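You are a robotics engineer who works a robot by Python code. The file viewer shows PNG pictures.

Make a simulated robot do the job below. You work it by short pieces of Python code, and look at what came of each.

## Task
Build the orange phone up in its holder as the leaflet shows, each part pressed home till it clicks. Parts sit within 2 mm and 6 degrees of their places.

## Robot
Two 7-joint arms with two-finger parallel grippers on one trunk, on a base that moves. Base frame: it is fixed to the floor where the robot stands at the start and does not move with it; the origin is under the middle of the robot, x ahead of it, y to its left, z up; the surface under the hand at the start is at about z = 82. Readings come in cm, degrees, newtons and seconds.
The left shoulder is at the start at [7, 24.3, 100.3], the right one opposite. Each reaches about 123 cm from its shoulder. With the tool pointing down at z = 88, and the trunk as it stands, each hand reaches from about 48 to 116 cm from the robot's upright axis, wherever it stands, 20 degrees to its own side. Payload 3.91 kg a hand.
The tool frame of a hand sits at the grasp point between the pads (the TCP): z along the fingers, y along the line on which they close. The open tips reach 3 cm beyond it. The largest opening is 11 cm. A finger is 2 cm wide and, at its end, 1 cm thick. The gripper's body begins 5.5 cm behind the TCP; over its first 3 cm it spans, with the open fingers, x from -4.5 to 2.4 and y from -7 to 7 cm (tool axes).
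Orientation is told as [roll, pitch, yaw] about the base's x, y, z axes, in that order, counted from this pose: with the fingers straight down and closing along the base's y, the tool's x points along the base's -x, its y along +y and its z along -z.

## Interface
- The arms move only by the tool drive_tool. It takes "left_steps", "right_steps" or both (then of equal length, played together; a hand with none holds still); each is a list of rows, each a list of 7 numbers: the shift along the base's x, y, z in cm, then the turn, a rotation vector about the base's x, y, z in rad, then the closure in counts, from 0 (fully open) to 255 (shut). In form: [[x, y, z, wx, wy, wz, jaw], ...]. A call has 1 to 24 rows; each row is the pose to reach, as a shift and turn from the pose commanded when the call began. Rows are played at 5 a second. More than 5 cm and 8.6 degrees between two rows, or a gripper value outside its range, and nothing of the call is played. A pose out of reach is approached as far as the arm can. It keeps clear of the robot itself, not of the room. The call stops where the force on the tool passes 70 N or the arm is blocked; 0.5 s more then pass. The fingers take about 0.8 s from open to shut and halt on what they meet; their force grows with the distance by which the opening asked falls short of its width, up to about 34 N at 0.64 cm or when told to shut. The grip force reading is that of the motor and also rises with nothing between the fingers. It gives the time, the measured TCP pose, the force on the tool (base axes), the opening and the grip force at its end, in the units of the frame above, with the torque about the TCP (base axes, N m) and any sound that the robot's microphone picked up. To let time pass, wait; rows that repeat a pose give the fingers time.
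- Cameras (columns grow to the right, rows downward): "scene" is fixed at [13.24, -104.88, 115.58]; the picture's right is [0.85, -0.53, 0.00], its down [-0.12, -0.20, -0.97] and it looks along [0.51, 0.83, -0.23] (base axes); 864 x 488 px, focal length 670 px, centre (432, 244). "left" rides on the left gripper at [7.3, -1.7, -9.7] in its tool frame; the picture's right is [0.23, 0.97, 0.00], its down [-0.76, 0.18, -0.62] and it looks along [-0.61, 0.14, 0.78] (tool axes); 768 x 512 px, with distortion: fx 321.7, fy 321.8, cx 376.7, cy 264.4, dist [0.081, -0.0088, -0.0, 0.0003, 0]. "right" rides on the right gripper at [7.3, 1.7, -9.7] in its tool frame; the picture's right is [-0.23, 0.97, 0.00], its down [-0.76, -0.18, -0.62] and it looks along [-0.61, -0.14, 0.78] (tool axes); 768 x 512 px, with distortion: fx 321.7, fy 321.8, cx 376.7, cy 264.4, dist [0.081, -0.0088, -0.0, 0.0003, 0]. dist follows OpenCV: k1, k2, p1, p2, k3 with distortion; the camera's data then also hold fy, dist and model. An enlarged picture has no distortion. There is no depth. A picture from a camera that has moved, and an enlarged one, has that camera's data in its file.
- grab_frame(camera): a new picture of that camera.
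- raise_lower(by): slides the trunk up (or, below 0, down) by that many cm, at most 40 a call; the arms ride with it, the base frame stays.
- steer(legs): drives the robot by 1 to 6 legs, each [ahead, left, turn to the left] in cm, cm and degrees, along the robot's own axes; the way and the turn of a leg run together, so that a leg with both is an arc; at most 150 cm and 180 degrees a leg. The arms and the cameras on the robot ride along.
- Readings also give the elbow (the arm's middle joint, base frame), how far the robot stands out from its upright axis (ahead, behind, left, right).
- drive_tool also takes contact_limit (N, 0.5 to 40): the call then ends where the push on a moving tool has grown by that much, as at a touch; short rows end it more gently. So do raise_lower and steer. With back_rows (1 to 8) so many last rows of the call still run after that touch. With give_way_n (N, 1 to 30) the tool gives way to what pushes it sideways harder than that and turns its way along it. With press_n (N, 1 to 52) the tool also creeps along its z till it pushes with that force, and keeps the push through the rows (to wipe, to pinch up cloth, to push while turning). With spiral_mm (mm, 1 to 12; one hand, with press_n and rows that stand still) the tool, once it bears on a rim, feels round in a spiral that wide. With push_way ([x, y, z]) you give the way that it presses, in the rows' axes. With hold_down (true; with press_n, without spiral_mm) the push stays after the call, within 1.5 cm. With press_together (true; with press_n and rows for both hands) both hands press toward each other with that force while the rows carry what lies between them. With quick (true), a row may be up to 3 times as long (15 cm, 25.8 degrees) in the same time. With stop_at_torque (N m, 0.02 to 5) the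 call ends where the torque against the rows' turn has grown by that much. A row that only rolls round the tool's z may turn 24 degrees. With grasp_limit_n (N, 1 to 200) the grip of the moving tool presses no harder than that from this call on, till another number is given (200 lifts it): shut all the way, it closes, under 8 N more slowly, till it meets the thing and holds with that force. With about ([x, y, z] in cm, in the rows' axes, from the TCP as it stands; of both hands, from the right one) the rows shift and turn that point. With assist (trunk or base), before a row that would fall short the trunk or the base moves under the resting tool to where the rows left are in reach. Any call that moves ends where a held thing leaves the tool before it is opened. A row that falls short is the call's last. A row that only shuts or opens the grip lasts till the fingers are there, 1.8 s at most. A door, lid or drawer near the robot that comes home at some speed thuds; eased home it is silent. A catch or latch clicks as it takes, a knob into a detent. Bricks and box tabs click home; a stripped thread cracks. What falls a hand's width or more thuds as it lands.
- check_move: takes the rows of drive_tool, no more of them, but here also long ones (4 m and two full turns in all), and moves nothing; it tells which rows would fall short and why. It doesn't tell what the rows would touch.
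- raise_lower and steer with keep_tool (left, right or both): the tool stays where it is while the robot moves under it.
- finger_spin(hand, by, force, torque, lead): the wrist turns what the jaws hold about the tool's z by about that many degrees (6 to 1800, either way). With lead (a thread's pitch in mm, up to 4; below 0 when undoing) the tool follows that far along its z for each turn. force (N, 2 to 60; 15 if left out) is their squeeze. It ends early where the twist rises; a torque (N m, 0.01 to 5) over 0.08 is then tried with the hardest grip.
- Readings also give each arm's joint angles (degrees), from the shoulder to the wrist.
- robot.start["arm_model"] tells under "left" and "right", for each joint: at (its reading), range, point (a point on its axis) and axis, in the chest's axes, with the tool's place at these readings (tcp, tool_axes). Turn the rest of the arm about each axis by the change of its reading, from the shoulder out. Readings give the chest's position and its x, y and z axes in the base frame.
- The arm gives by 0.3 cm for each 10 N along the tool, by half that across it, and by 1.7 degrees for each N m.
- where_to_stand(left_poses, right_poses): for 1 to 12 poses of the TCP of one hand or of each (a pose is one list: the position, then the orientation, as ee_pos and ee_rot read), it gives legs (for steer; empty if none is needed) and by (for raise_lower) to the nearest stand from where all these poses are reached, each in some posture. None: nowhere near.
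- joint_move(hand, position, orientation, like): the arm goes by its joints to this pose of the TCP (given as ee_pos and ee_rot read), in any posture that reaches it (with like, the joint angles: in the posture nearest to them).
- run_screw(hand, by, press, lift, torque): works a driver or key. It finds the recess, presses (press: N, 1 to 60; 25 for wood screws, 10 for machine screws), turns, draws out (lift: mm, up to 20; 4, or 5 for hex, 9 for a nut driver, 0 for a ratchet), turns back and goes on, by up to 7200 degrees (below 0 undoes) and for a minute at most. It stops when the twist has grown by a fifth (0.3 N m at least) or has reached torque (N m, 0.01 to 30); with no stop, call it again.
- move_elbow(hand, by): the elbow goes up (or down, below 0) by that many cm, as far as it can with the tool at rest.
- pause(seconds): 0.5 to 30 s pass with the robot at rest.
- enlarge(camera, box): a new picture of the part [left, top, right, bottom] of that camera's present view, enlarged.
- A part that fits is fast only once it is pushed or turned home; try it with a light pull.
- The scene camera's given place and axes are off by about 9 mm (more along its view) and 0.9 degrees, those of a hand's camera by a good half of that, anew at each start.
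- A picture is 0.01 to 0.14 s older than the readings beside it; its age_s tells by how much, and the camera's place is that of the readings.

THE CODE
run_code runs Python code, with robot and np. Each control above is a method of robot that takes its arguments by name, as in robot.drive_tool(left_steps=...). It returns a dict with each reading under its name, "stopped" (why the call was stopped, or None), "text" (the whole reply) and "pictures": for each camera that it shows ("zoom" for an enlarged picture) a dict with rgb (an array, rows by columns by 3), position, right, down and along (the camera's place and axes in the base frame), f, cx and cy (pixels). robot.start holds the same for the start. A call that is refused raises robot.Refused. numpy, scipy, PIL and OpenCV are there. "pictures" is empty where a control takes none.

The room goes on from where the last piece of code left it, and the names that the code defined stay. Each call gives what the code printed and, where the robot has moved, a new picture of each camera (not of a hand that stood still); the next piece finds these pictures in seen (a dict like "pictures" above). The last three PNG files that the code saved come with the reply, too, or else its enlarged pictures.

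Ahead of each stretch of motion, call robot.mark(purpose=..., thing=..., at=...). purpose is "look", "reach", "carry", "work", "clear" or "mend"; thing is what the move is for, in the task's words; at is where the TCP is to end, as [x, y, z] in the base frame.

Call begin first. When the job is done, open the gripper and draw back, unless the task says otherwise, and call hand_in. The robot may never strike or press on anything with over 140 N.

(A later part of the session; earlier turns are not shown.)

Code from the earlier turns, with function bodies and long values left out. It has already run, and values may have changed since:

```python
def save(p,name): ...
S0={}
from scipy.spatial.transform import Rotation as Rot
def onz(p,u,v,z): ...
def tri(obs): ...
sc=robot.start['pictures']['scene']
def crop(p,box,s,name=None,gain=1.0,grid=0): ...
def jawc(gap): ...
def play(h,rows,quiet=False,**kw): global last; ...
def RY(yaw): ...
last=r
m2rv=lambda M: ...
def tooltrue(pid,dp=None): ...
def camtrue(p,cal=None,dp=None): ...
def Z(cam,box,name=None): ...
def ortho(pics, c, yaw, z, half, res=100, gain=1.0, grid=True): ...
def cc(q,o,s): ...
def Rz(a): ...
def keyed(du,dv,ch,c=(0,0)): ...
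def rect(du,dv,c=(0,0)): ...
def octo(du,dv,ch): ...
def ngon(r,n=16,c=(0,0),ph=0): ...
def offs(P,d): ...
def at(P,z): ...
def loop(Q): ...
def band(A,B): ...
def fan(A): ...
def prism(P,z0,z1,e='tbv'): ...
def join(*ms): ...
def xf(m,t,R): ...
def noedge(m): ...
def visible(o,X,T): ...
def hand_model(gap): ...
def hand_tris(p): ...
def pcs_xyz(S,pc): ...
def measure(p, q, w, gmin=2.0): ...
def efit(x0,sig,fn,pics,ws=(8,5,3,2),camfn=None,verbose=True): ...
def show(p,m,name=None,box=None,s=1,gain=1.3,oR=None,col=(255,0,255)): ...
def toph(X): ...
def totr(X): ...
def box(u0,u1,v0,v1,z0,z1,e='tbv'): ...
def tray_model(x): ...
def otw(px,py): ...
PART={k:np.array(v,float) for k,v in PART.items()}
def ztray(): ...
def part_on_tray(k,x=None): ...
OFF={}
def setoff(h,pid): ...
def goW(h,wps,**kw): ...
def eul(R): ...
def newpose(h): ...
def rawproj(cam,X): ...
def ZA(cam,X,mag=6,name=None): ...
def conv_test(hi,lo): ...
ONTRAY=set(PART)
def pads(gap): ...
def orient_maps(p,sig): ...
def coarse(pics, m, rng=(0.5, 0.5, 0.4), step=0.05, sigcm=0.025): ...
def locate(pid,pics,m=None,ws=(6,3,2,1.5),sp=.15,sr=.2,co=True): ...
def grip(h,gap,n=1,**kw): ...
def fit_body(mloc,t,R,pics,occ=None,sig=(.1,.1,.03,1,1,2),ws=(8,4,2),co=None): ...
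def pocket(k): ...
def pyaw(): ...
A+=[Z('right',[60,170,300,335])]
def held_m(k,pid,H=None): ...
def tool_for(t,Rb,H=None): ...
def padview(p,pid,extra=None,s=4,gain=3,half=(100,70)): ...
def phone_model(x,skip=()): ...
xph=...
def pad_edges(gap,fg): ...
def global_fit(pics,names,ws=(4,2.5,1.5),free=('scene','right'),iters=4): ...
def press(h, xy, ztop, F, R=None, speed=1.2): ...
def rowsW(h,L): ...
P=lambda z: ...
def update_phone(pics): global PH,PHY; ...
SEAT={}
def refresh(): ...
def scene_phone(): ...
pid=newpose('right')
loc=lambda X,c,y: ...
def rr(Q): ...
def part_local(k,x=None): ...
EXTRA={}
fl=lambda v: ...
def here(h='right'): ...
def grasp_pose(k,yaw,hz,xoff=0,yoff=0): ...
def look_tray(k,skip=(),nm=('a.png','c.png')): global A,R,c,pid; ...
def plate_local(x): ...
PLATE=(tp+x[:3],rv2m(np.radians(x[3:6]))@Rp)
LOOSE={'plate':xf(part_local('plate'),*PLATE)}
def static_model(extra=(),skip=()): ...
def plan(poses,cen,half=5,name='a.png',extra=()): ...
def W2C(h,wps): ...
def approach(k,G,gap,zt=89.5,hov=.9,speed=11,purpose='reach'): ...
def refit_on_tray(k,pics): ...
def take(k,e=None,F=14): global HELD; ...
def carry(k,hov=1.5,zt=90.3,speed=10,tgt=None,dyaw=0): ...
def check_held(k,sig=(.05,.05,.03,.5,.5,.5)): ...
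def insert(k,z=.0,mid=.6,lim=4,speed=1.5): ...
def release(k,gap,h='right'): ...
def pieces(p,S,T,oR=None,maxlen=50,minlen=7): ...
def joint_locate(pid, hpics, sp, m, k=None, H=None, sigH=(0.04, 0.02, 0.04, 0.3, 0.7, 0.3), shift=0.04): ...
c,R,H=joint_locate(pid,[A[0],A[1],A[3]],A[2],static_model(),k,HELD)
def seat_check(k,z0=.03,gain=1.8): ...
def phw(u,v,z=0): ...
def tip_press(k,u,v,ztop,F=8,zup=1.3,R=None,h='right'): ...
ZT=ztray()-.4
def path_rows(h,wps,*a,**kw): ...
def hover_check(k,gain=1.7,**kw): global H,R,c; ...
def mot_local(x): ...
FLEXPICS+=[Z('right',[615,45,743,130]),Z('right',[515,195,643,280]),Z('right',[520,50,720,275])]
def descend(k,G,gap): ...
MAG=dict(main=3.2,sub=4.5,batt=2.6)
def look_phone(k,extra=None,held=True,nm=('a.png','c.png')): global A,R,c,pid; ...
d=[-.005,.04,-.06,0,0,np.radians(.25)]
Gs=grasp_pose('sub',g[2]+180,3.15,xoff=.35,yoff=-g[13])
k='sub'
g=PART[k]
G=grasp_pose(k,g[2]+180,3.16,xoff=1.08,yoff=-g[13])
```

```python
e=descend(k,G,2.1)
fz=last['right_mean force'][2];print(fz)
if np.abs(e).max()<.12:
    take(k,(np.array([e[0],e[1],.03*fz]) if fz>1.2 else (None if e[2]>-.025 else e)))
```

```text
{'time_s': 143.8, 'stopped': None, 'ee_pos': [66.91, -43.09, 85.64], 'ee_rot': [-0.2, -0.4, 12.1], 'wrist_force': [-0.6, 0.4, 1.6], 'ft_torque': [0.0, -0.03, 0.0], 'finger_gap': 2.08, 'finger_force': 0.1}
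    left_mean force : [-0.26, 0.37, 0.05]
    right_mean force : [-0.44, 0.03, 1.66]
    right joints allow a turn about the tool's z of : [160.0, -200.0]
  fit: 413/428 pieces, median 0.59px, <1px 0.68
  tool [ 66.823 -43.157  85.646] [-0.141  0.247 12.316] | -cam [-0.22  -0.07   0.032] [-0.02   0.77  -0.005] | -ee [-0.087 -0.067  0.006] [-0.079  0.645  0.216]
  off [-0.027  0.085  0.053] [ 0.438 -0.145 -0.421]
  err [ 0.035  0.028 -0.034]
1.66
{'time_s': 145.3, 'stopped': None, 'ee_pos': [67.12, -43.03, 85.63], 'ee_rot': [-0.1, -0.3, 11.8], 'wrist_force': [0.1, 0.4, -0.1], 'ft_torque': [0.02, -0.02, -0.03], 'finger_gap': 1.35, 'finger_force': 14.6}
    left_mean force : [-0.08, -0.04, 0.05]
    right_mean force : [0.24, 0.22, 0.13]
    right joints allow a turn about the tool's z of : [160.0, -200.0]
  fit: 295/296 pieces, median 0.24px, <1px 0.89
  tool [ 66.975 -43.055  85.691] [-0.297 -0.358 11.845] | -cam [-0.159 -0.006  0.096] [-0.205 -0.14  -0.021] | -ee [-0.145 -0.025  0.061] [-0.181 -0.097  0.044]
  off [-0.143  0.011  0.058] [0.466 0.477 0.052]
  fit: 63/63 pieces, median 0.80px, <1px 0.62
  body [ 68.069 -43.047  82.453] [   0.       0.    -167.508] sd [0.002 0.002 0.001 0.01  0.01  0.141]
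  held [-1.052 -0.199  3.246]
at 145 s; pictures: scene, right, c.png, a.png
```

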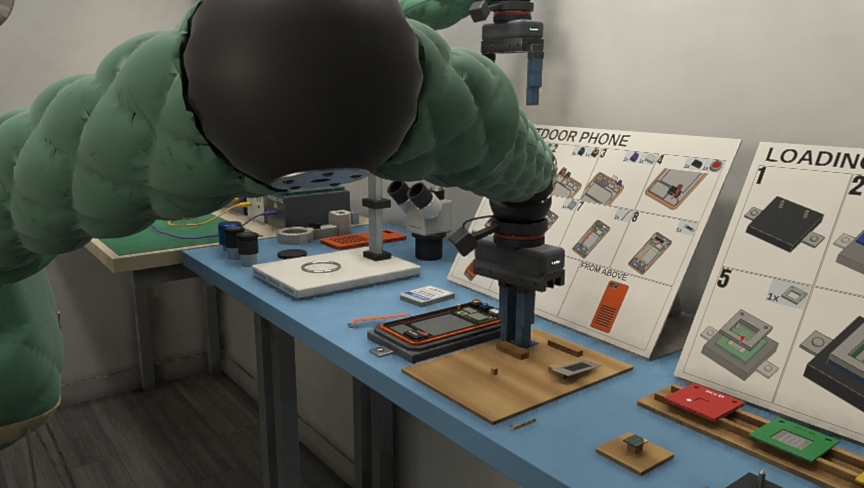

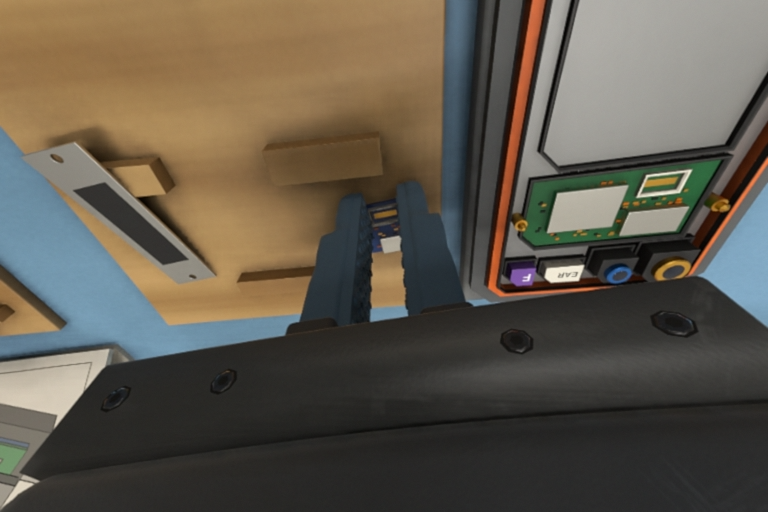

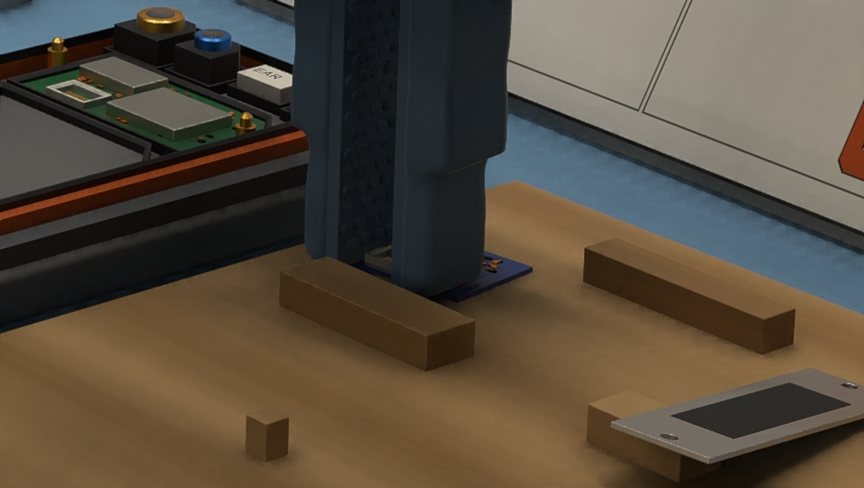

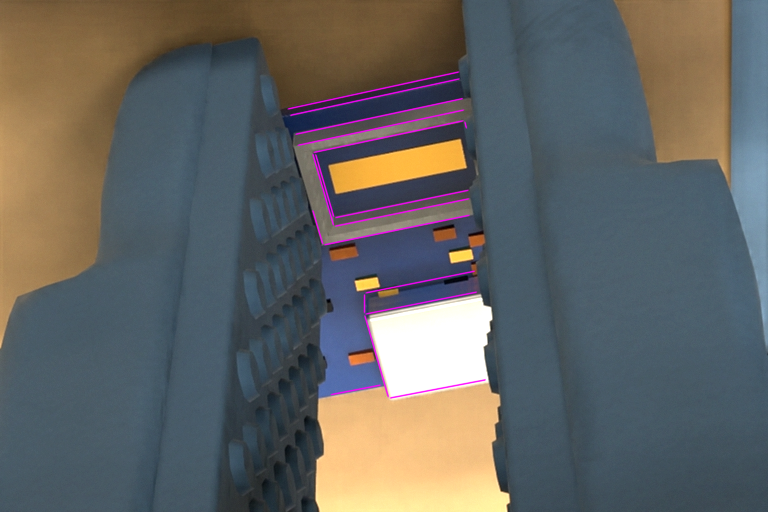

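```python
HELD=(np.array([-1.02,-.199,3.18]),RY(180).T)
ct,Rt=tool_for(pocket(k),Rz(pyaw()));p=here()
rows=path_rows('right',W2C('right',[([p[0],p[1],89.3],None,None,5),([ct[0],ct[1],90],Rt,None),(ct+[0,0,.1],Rt,None,3)]),10,40)
print(np.degrees(rows[-1,3:6]))
txt=robot.check_move(right_steps=[list(map(float,a)) for a in rows[::-3][::-1]])['text'];print(txt)
if 'every row is in reach' in txt:
    carry(k,hov=1.4,zt=90,speed=10);hover_check(k,sigH=(.05,.04,.05,1,2,.7))
```

```text
[  0.843  -1.049 173.669]
every row is in reach
{'time_s': 152.4, 'stopped': None, 'ee_pos': [56.64, -33.81, 88.16], 'ee_rot': [-0.9, -0.8, -174.6], 'wrist_force': [-0.1, 0.7, 1.3], 'ft_torque': [-0.01, 0.02, 0.0], 'finger_gap': 1.35, 'finger_force': 14.0}
    left_mean force : [-0.38, -0.2, -0.16]
    right_mean force : [0.07, -0.12, -0.35]
    right joints allow a turn about the tool's z of : [320.0, -40.0]
  fit: 517/525 pieces, median 0.15px, <1px 0.91
  tool [ 56.611 -33.928  88.172] [  -0.808   -0.808 -174.404] | -cam [-0.032 -0.204 -0.082] [ 0.005 -0.038  0.069] | -ee [-0.029 -0.118  0.012] [-0.093 -0.001  0.198]
  off [-0.105  0.052  0.043] [-0.259 -0.405 -0.021]
  part-pocket (phone axes) [-0.086  0.006  1.433] [0.807 0.809 0.073]
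  fit: 1038/1049 pieces, median 0.21px, <1px 0.88
  joint: tool [ 56.609 -33.927  88.172] [  -0.798   -0.789 -174.405] d [-0.002  0.001 -0.001] shift [-0.006 -0.006]
  in hand [-1.003 -0.191  3.152] [ 0.056  0.142 -0.163] sd [0.004 0.004 0.005 0.141 0.18  0.202]
  off [-0.104  0.052  0.044] [-0.252 -0.385 -0.02 ]
[-0.07  -0.002  1.459]
at 152 s; pictures: scene, right, a.png, c.png
```

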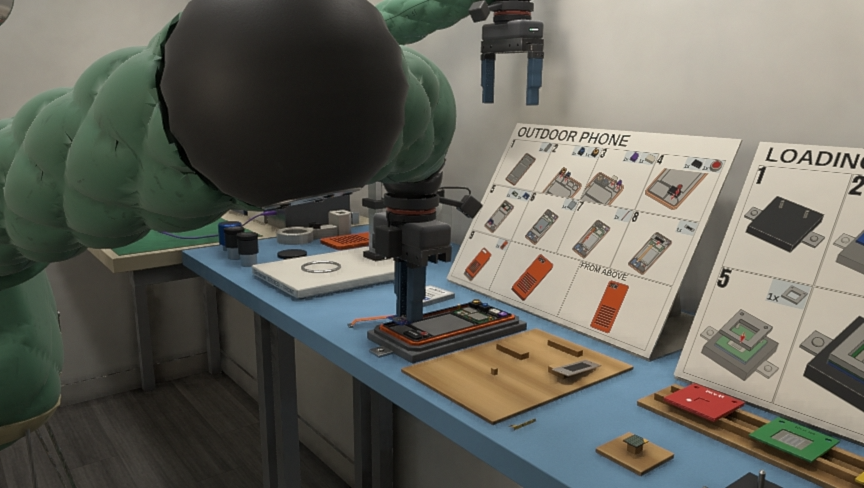

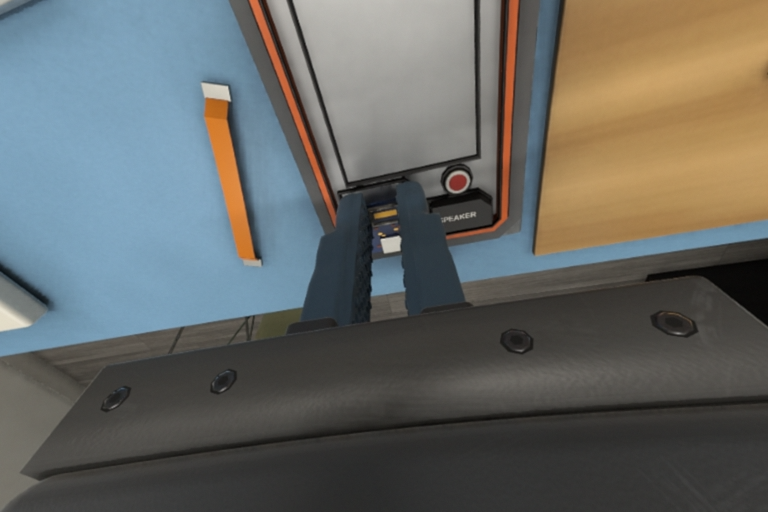

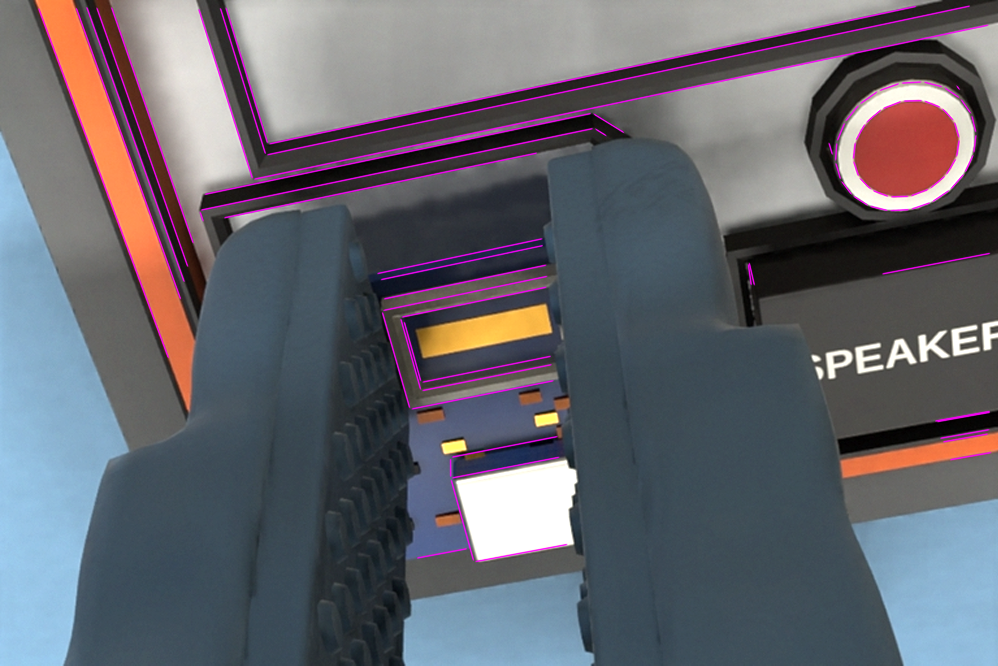

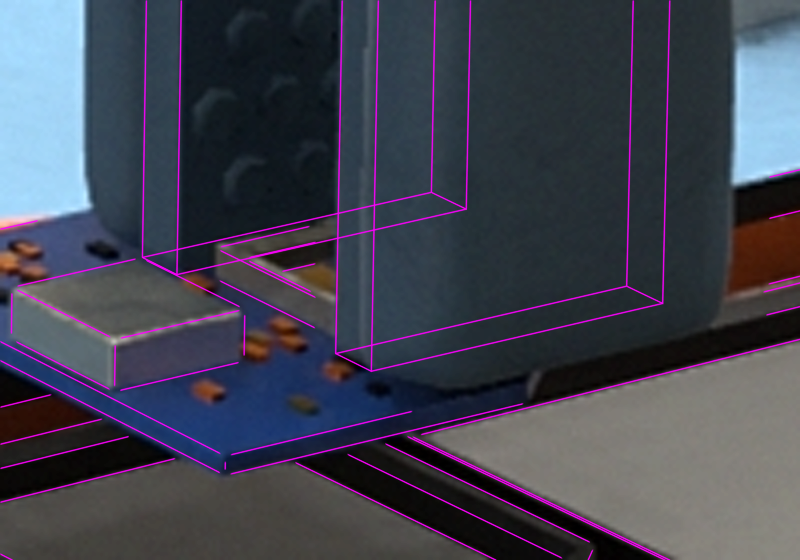

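```python
FLEXPICS+=[Z('right',[155,60,283,145]),Z('right',[185,200,313,285]),Z('right',[170,70,290,280])]
HELD=H
r=insert(k,z=.11,mid=.8,lim=2.5)
```

```text
{'time_s': 154.5, 'stopped': "stopped in row 8 (right hand): the force on the tool changed by as much as was asked; the commanded pose now lies on the row's line, as far along as the tool got", 'ee_pos': [56.75, -33.67, 86.91], 'ee_rot': [-0.5, -0.2, -174.5], 'wrist_force': [0.3, 0.2, 0.3], 'ft_torque': [-0.01, 0.0, 0.0], 'finger_gap': 1.35, 'finger_force': 13.9}
    right joints allow a turn about the tool's z of : [320.0, -40.0]
    stopped in row 8 (right hand) : the force on the tool changed by as much as was asked; the commanded pose now lies on the row's line, as far along as the tool got
  fit: 435/439 pieces, median 0.17px, <1px 0.92
  tool [ 56.64  -33.902  86.895] [  -0.528   -0.282 -174.324] | -cam [-0.028 -0.104 -0.099] [0.151 0.041 0.144] | -ee [-0.11  -0.232 -0.015] [0.019 0.084 0.176]
  off [0.11  0.232 0.015] [-0.819 -0.581 -0.341]
  part-pocket (phone axes) [-0.009  0.004  0.173] [0.584 0.14  0.319]
at 154 s; pictures: scene, right, a.png, c.png
```

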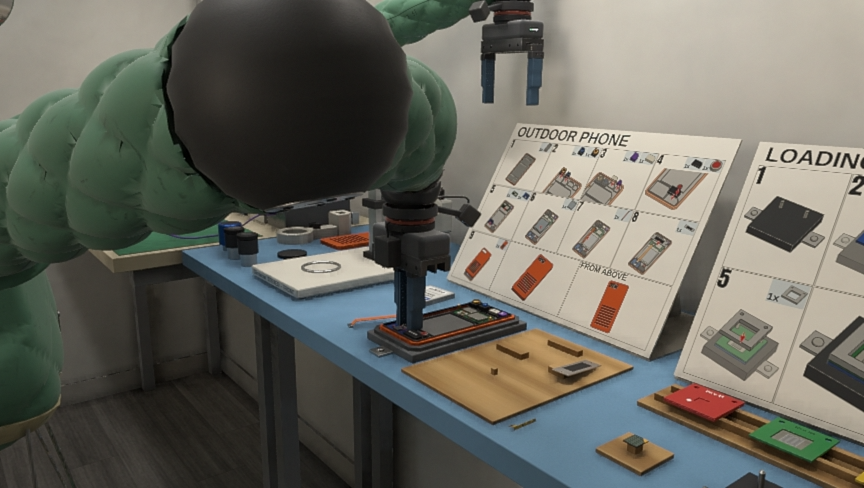

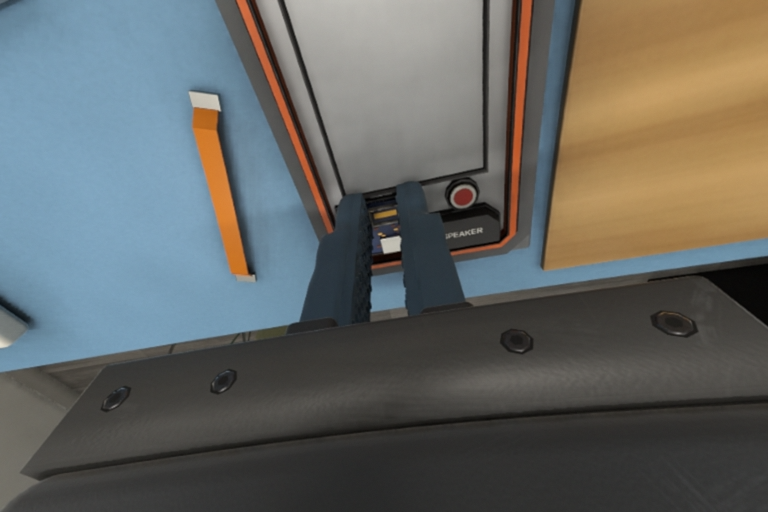

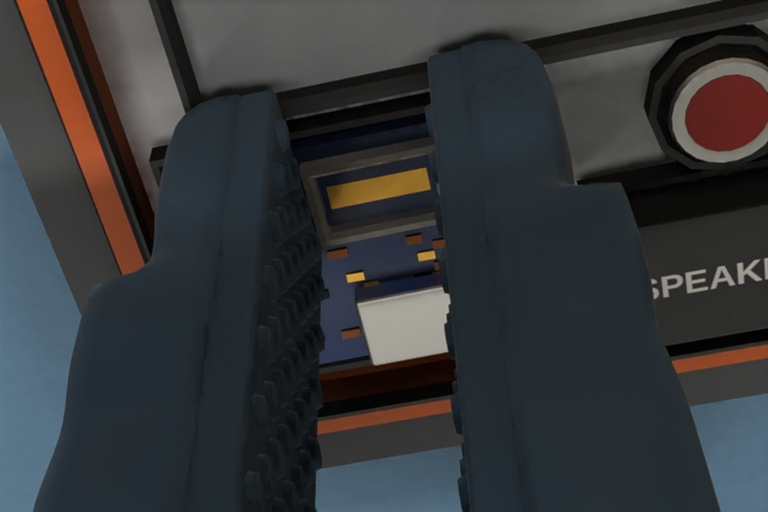

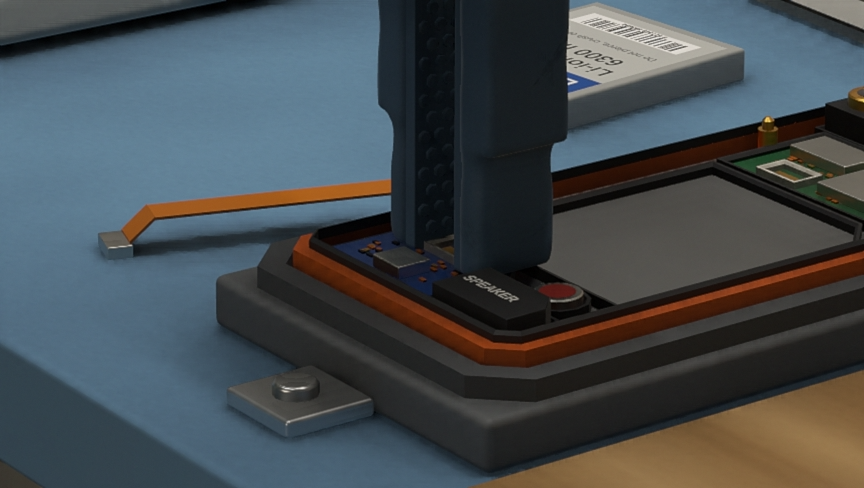

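```python
r=release(k,1.8)
seat_check(k,z0=.1)
```

```text
{'time_s': 155.7, 'stopped': None, 'ee_pos': [56.74, -33.66, 86.91], 'ee_rot': [-0.5, -0.3, -174.5], 'wrist_force': [0.1, 0.0, -0.6], 'ft_torque': [-0.01, 0.02, 0.01], 'finger_gap': 1.85, 'finger_force': 0.0}
    left_mean force : [0.06, 0.23, 0.08]
    right_mean force : [-0.24, -0.41, 0.95]
    right joints allow a turn about the tool's z of : [320.0, -40.0]
  fit: 438/443 pieces, median 0.16px, <1px 0.91
  tool [ 56.636 -33.894  86.897] [  -0.503   -0.421 -174.524] | -cam [-0.034 -0.098 -0.102] [ 0.1    0.067 -0.056] | -ee [-0.104 -0.234 -0.013] [-0.009  0.121 -0.024]
  off [0.114 0.224 0.013] [-0.782 -0.716 -0.14 ]
  fit: 83/83 pieces, median 0.64px, <1px 0.77
  body [ 55.599 -33.755  83.7  ] [0.648 0.11  5.508] sd [0.004 0.003 0.005 0.309 0.213 0.175]
  seat [-0.011  0.033  0.123]
at 156 s; pictures: scene, right, a.png, c.png
```

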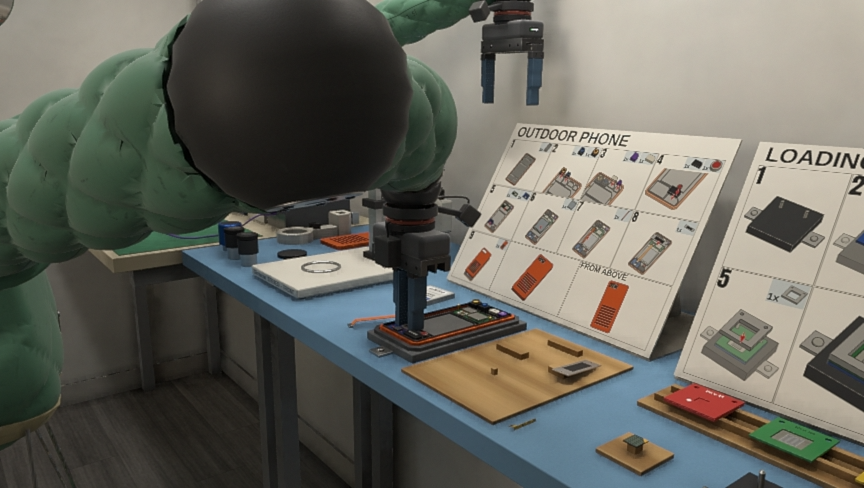

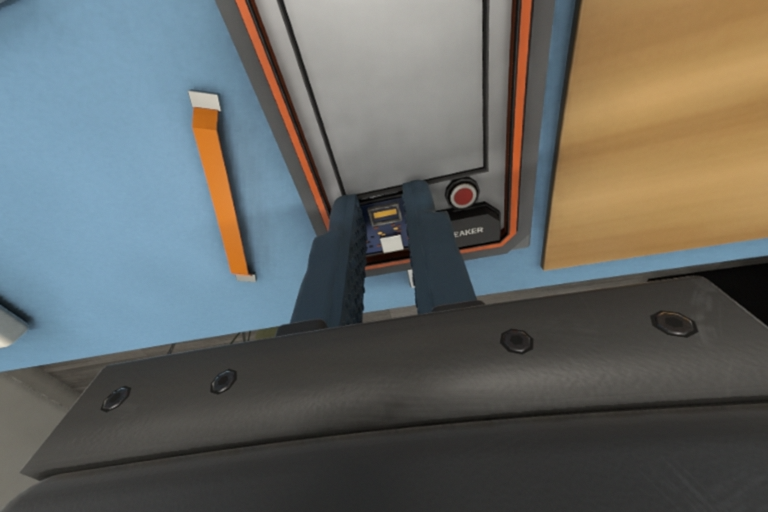

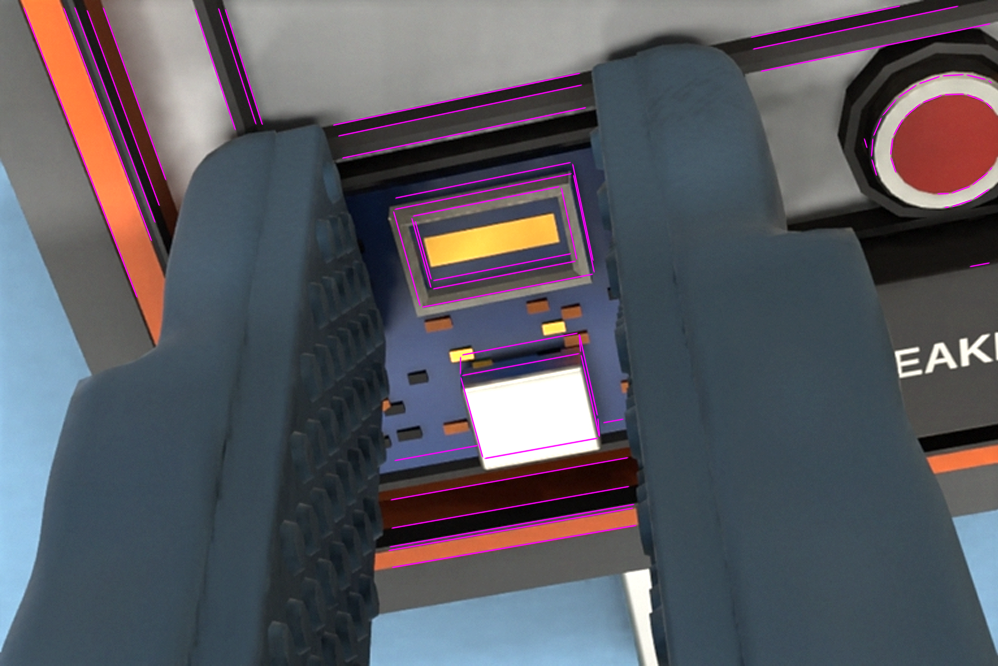

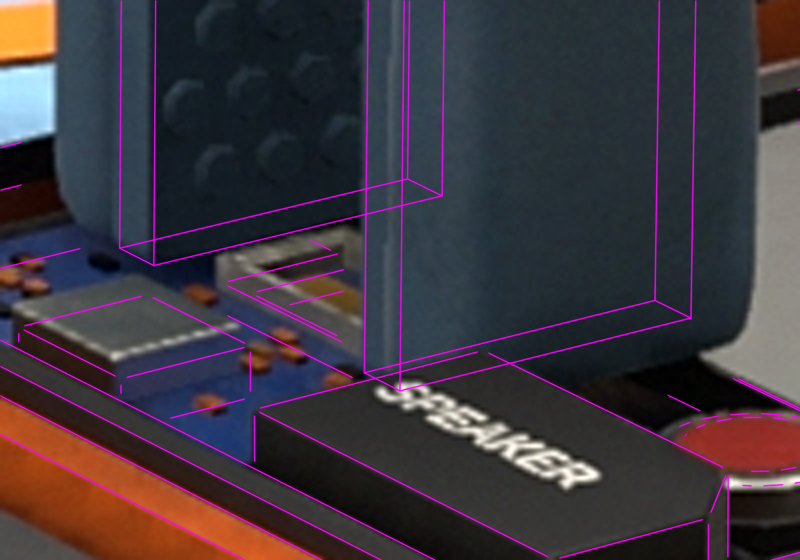

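```python
r=tip_press(k,-6.1,1.5,.42,zup=1.3,F=9,R=RY(185.5))
look_phone(k,held=False);print('tip',toph(c)-[0,0,3+xph[61]])
```

```text
{'time_s': 157.4, 'stopped': None, 'ee_pos': [55.92, -33.56, 87.76], 'ee_rot': [0.2, 0.0, -174.6], 'wrist_force': [-0.6, -0.2, -0.1], 'ft_torque': [0.0, 0.01, 0.02], 'finger_gap': 0.0, 'finger_force': 13.3}
    left_mean force : [-0.04, 0.12, 0.12]
    right_mean force : [-0.2, 0.42, -0.17]
    right joints allow a turn about the tool's z of : [320.0, -40.0]
{'time_s': 159.2, 'stopped': None, 'ee_pos': [55.8, -33.83, 87.03], 'ee_rot': [0.2, -0.2, -174.6], 'wrist_force': [-3.8, -1.8, 9.3], 'ft_torque': [-0.04, 0.19, 0.05], 'finger_gap': 0.0, 'finger_force': 13.2}
    left_mean force : [0.05, 0.52, 0.38]
    right_mean force : [-3.07, -1.65, 9.61]
    right joints allow a turn about the tool's z of : [310.0, -40.0]
    heard : snap
  fit: 571/572 pieces, median 0.16px, <1px 0.90
  tool [ 55.746 -33.872  86.998] [   0.272   -0.301 -174.577] | -cam [-0.17  -0.202 -0.041] [0.061 0.077 0.026] | -ee [-0.054 -0.042 -0.032] [-0.081  0.093  0.024]
  off [ 0.155  0.239 -0.312] [-0.483 -0.989 -0.06 ]
tip [-6.143  1.486  0.421]
at 159 s; pictures: scene, right, a.png, c.png
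```

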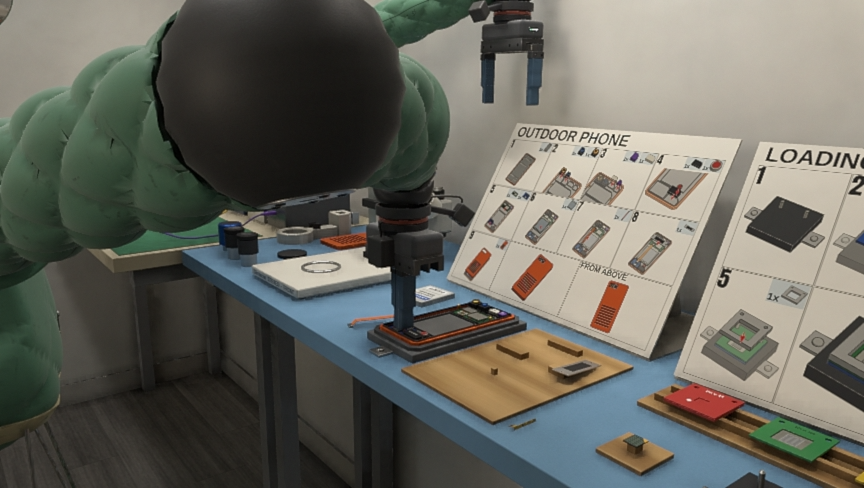

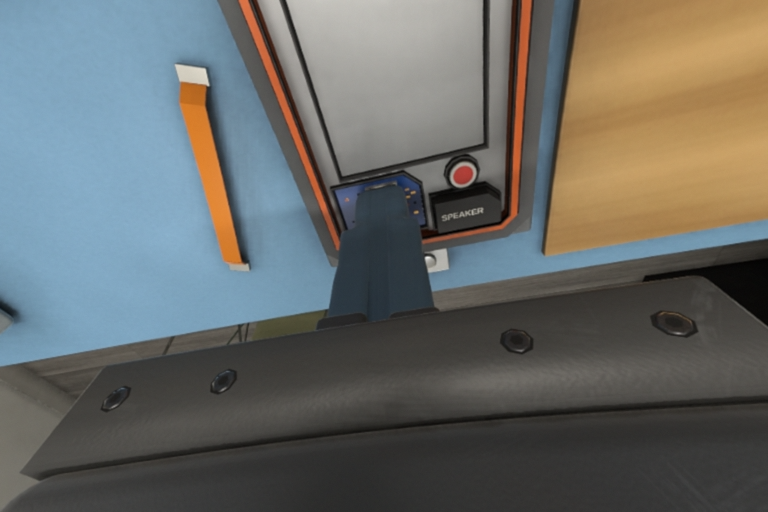

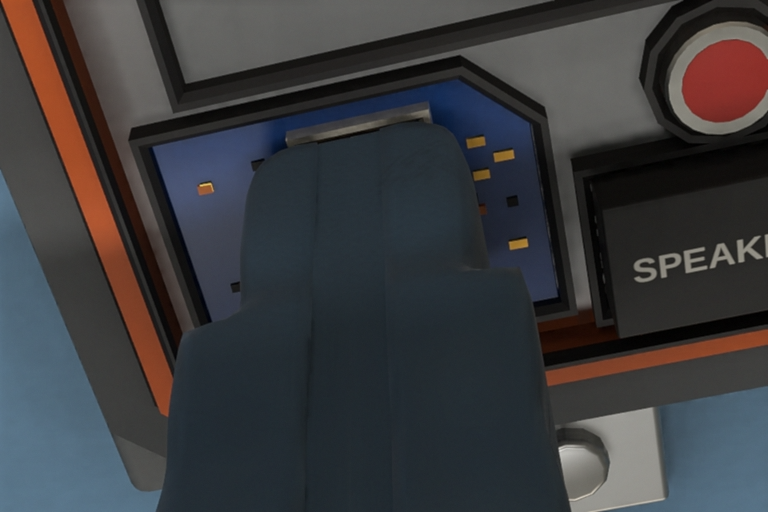

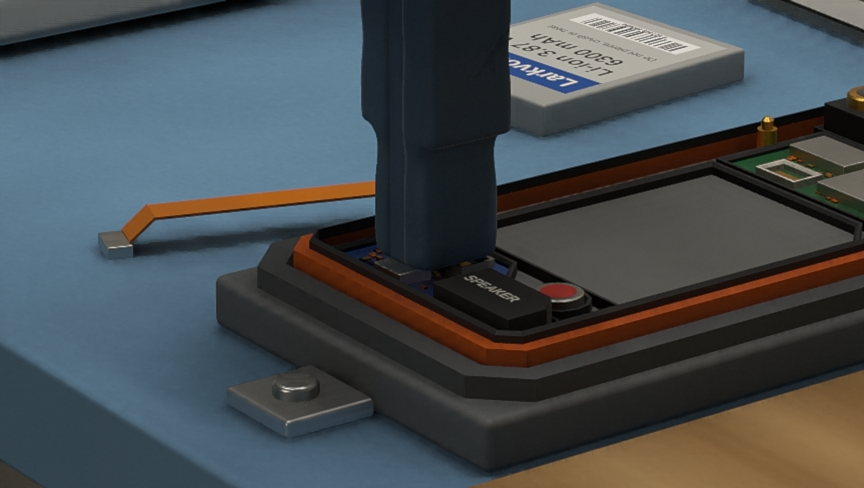

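```python
SEAT['sub']=.0;refresh()
OFF['right']=(np.array([.12,.22,.02]),OFF['right'][1])
save(np.vstack([np.hstack([FLEXPICS[2]['rgb'],FLEXPICS[3]['rgb']]),np.hstack([FLEXPICS[5]['rgb'],FLEXPICS[6]['rgb']])]),'a.png')
crop(S0['flex'],(80,240,520,370),3,'b.png',gain=1.3)
ZA('scene',[82,-33,96],6);p=Z('scene',[555,195,699,276],'c.png')
```

```text
at 159 s; pictures: a.png, b.png, c.png
```

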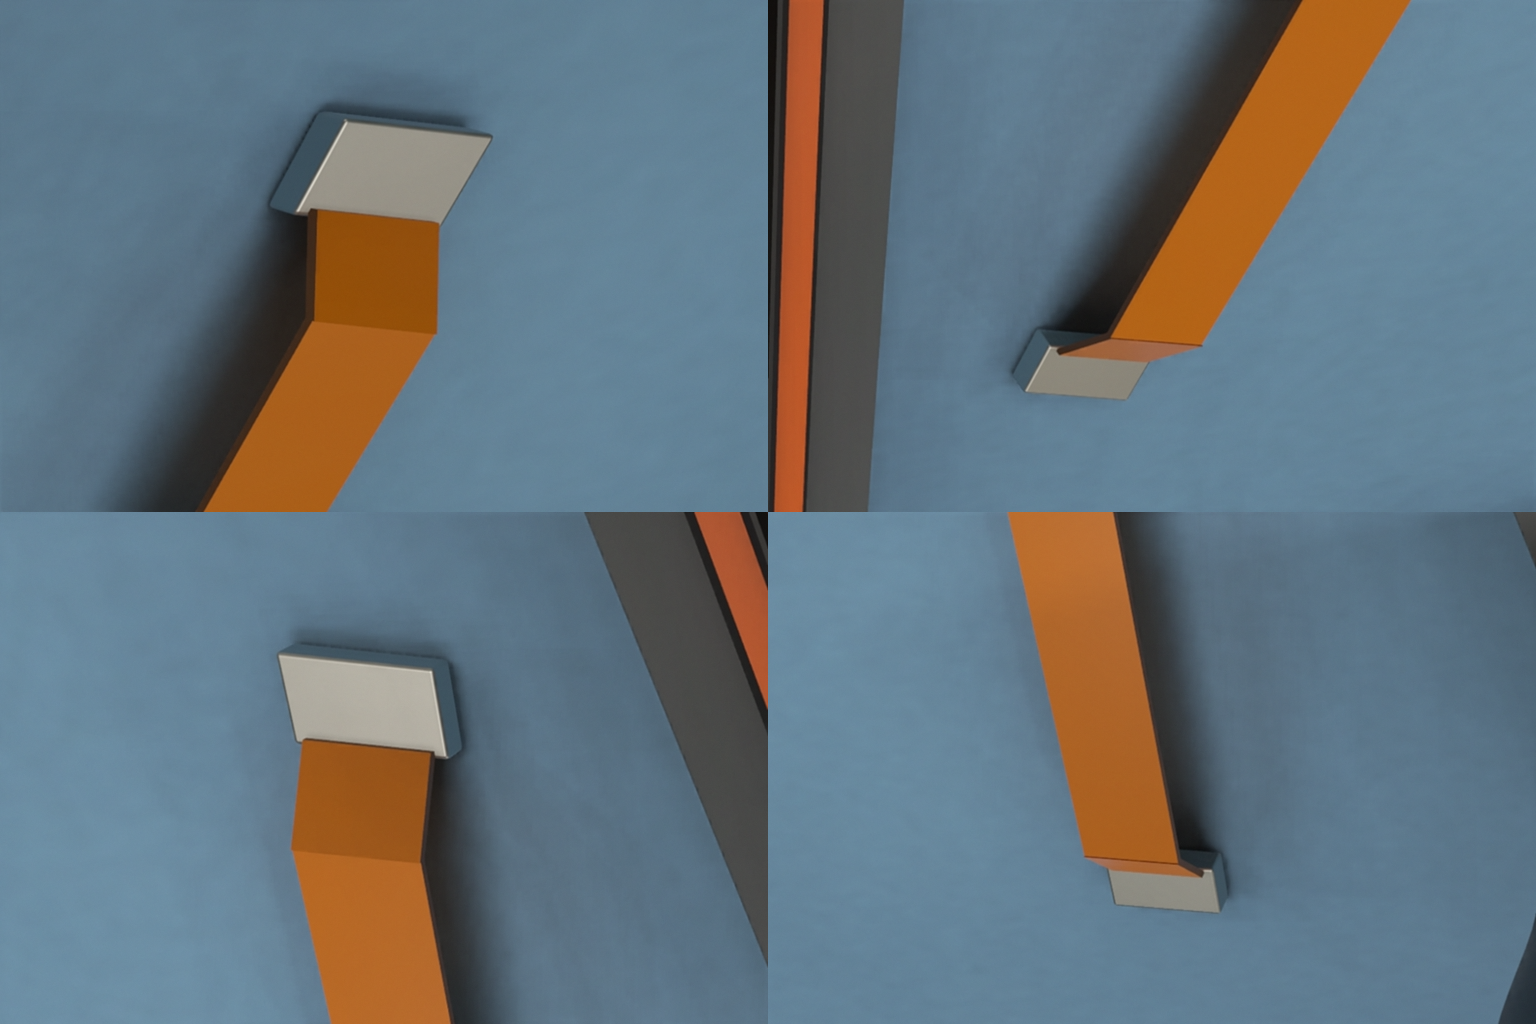

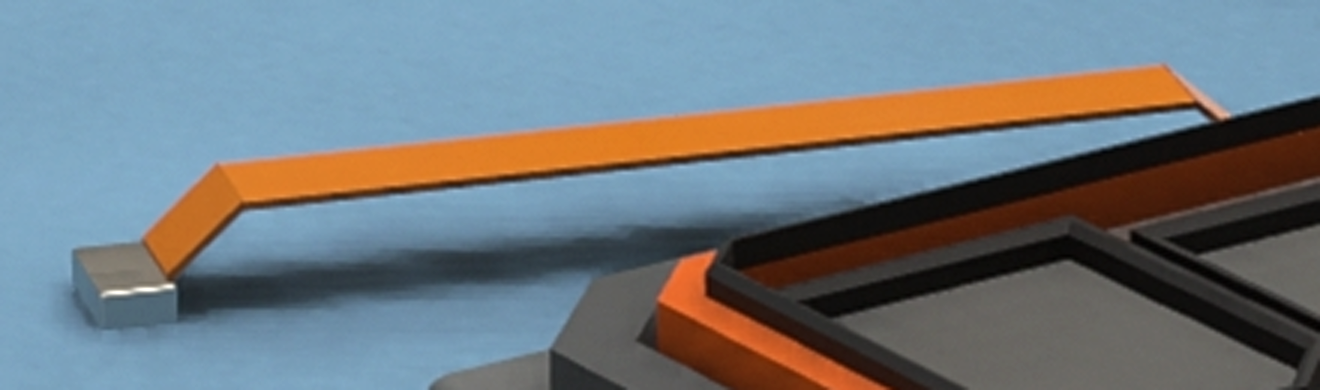

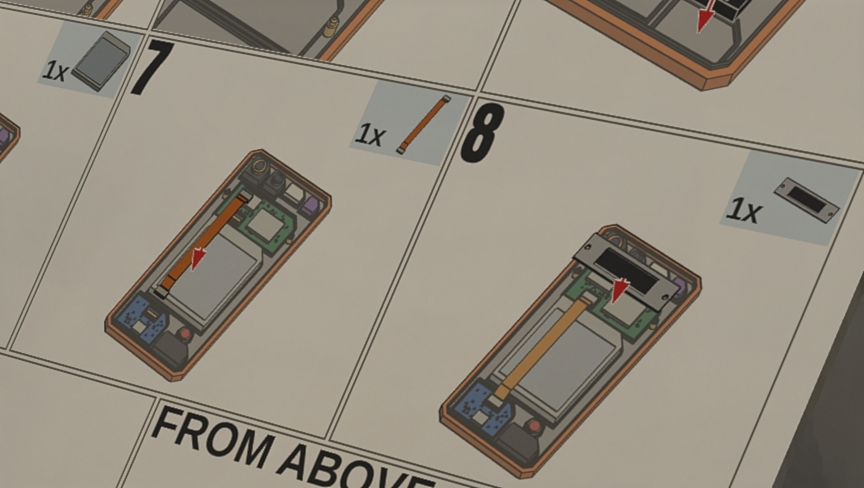

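```python
F=FLEXPICS
nr=tri([(F[2],314,321),(F[6],1178-768,863-512)]);nl=tri([(F[2],436,334),(F[6],1085-768,856-512)])
fr=tri([(F[3],1113-768,338),(F[5],421,861-512)]);fl_=tri([(F[3],1203-768,345),(F[5],292,849-512)])
p1=tri([(F[2],346,120),(F[6],1219-768,912-512)]);p2=tri([(F[3],1026-768,391),(F[5],433,671-512)])
print(nr,nl,fr,fl_,p1,p2,sep='\n')
cf_=(nr[0]+nl[0]+fr[0]+fl_[0])/4;yf=np.degrees(np.arctan2(*(fr[0]-nr[0])[1::-1]))
def flex_local(x):
    L,pu,pv,ph,w,La,ha,Lb,hb,th=x[3:13]
    ms=[prism(rect(pu,pv,(s*L/2,0)),0,ph) for s in(1,-1)]+[prism(rect(La,w),ha-th,ha,'tb')]
    for s in(1,-1):
        Q=np.array([[s*La/2,w/2,ha],[s*La/2,-w/2,ha],[s*Lb/2,-w/2,hb],[s*Lb/2,w/2,hb]]);ms.append((loop(Q)[1:],fan(Q)))
    return join(*ms)
EXTRA['flex']=flex_local
x0=np.array([cf_[0],cf_[1],yf,9.37,.6,1.1,.3,.95,np.linalg.norm(fr[0]-nr[0]),cf_[2]-ZT,8.85,.33,.04,ZT])
x,sd=efit(x0,[.1,.1,1]+[.05]*11,lambda x:join(xf(flex_local(x),np.array([x[0],x[1],x[13]]),Rz(x[2])),noedge(phone_model(xph))),[F[0],F[1],F[2],F[3],F[5],F[6],S0['flex']],ws=(8,5,3,2));print(x)
PART['flex']=x[:13];ZT=x[13]
ZS={'flex':ZT,'batt':ZT,'cover':ZT}
def part_on_tray(k,x=None):
    x=PART[k] if x is None else x
    return xf(part_local(k,x),np.array([x[0],x[1],ZS.get(k,ztray())]),Rz(x[2]))
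b0=onz(S0['flex'],551,227,ZT);b1=onz(S0['flex'],750,168,ZT);yb=np.degrees(np.arctan2(*(b1-b0)[1::-1]));print(b0,b1,yb)
cb=b0+Rz(yb)@[3.585,2.885,0]
PART['batt']=np.array([cb[0],cb[1],yb+180,7.17,5.77,.7,.75])
PART['batt'],sd=efit(PART['batt'],[.2,.2,2,.01,.01,.02,.1],lambda x:part_on_tray('batt',x),[S0['flex']],ws=(5,3,2));print(PART['batt'])
save(np.vstack([show(F[2],part_on_tray('flex')),show(F[5],part_on_tray('flex'))]),'a.png');show(S0['flex'],join(part_on_tray('flex'),part_on_tray('batt')),'b.png',s=1.5)
sc2=dict(sc,cam='scene',pid=None)
for n,(u,v,z) in dict(micro=(428,259,ZT),mbase1=(296,298,ZT),mbase2=(421,275,ZT),leaf1=(447,280,ZT),leaf2=(651,359,ZT),post=(376,260,ZT+1.8)).items(): print(n,onz(sc2,u,v,z))
```

```text
(array([ 52.86 , -25.813,  82.876]), [0.005820050434728734, 0.005820050434727426])
(array([ 53.061, -24.943,  82.885]), [0.004435836106059822, 0.004435836106061584])
(array([ 60.327, -27.531,  82.87 ]), [0.006054336192504663, 0.006054336192511209])
(array([ 60.526, -26.656,  82.873]), [0.0029714930724111105, 0.0029714930724099383])
(array([ 51.737, -25.636,  82.266]), [0.003434473342098745, 0.0034344733421017713])
(array([ 61.401, -27.871,  82.27 ]), [0.0032684249449348546, 0.003268424944936443])
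  fit: 381/382 pieces, median 0.25px, <1px 0.90
[ 56.69  -26.227 -13.034   9.367   0.57    1.065   0.295   0.906   7.638   0.888   8.885   0.378   0.001  81.968]
[ 64.924 -23.198  81.968] [ 71.942 -21.733  81.968] 11.787365224990829
  fit: 28/28 pieces, median 0.11px, <1px 0.82
[ 67.709 -19.927 190.989   7.168   5.772   0.697   0.902]
micro [81.057  1.316 81.968]
mbase1 [50.306 -9.014 81.968]
mbase2 [74.076 -7.688 81.968]
leaf1 [ 76.334 -12.675  81.968]
leaf2 [ 79.139 -54.565  81.968]
post [68.882 -0.424 83.768]
at 159 s; pictures: a.png, b.png
```

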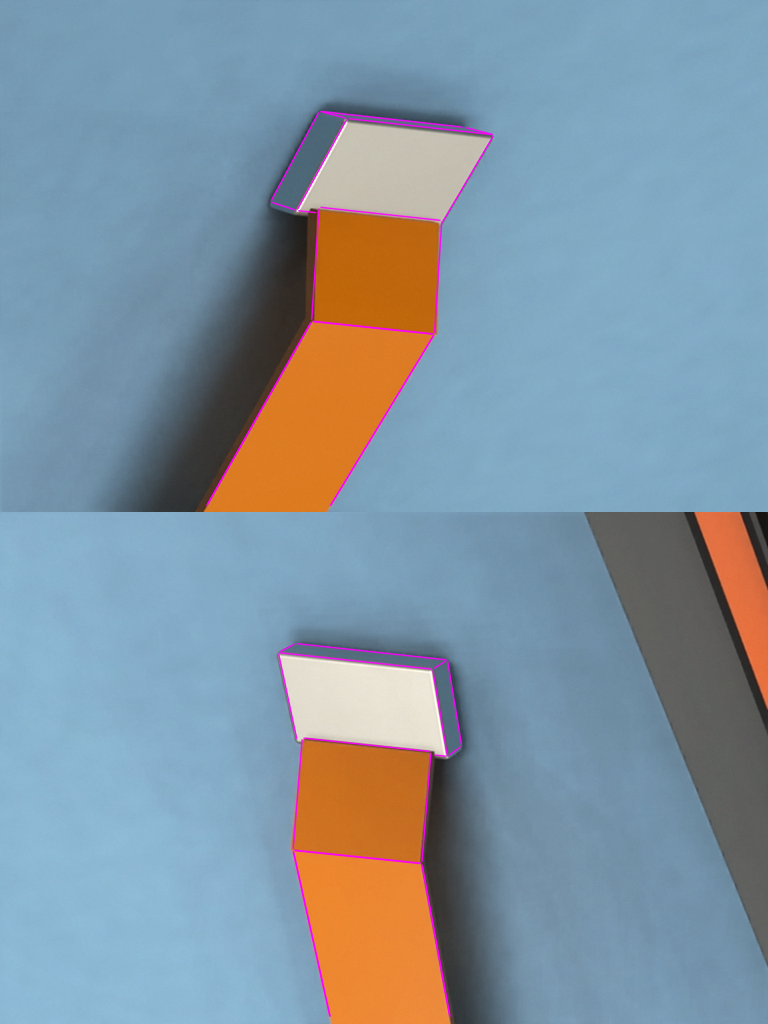

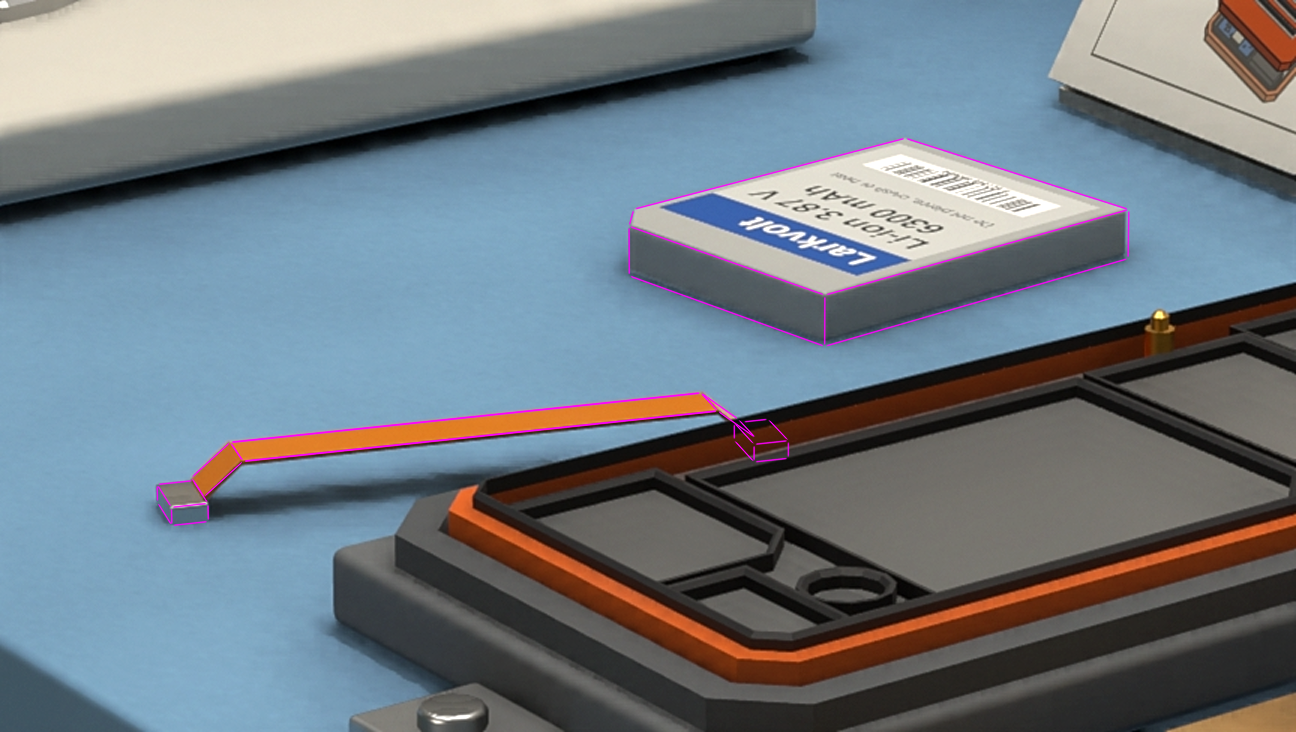

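```python
lc=dict(robot.start['pictures']['left'],cam='left',pid='L0')
LT=tri([(lc,393,235),(sc2,516,123)]);print(LT)
ONTRAY|={'flex','batt'};PART['flex'][12]=.05
def grasp_pose(k,yaw,hz,xoff=0,yoff=0):
    g=PART[k];R=RY(yaw);return np.array([g[0],g[1],ZS.get(k,ztray())+hz])+R@[xoff,yoff,0],R
MAG.update(flex=2.0,main=3.5,plate=2.6)
def look_tray(k,skip=(),nm=('a.png','c.png')):
    global pid,A,c,R
    pid=newpose('right');g=PART[k];X=[g[0],g[1],83.0] if k!='plate' else PLATE[0]
    A=[ZA('right',X,MAG.get(k,6),nm[0]),Z('right',[60,0,400,260]),ZA('scene',X,6,nm[1]),Z('right',[420,0,768,280])]
    c,R=locate(pid,[A[0],A[1],A[3]],static_model([noedge(part_on_tray(j) if j!='plate' else LOOSE[j]) for j in skip],skip=skip));setoff('right',pid)
def refit_on_tray(k,pics,sz=.001):
    g=PART[k];t,Rb=fit_body(part_local(k),[g[0],g[1],ZS.get(k,ztray())],Rz(g[2]),pics,occ=static_model(skip=(k,)),sig=(.1,.1,sz,.01,.01,3),ws=(8,4,2),co=(.24,.24,0))
    g[:2]=t[:2];y=Rot.from_matrix(Rb).as_euler('xyz',degrees=True)[2];g[2]+=(y-g[2]+180)%360-180
    if sz>.01: ZS[k]=t[2]
    return t,Rb
k='batt';G=grasp_pose(k,PART[k][2],3.67);p=here()
rows=path_rows('right',W2C('right',[([p[0],p[1],89.3],None,None,5),([G[0][0],G[0][1],89],G[1],7),(G[0],G[1],None,3)]),10,40)
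txt=robot.check_move(right_steps=[list(map(float,a)) for a in rows[::-2][::-1]])['text'];print(txt)
if 'every row is in reach' in txt and LT[0][0]>85:
    approach(k,G,7.0,zt=89.8,speed=10,hov=1.2)
```

```text
(array([ 90.481, -12.606, 108.46 ]), [0.05737322064802661, 0.05737322064802287])
every row is in reach
{'time_s': 163.3, 'stopped': None, 'ee_pos': [67.83, -19.71, 86.88], 'ee_rot': [0.0, 0.5, -169.0], 'wrist_force': [-0.3, 0.0, 0.4], 'ft_torque': [-0.02, 0.02, 0.0], 'finger_gap': 6.99, 'finger_force': 0.1}
    right joints allow a turn about the tool's z of : [300.0, -40.0]
  fit: 229/232 pieces, median 0.69px, <1px 0.72
  tool [ 67.618 -20.066  86.747] [  -0.636    0.    -169.005] | -cam [-0.294 -0.134 -0.025] [ 0.438  0.57  -0.032] | -ee [-0.212 -0.356 -0.133] [ 0.529  0.612 -0.003]
  off [0.212 0.359 0.111] [-1.108 -1.11  -0.071]
at 163 s; pictures: scene, right, a.png, c.png
```

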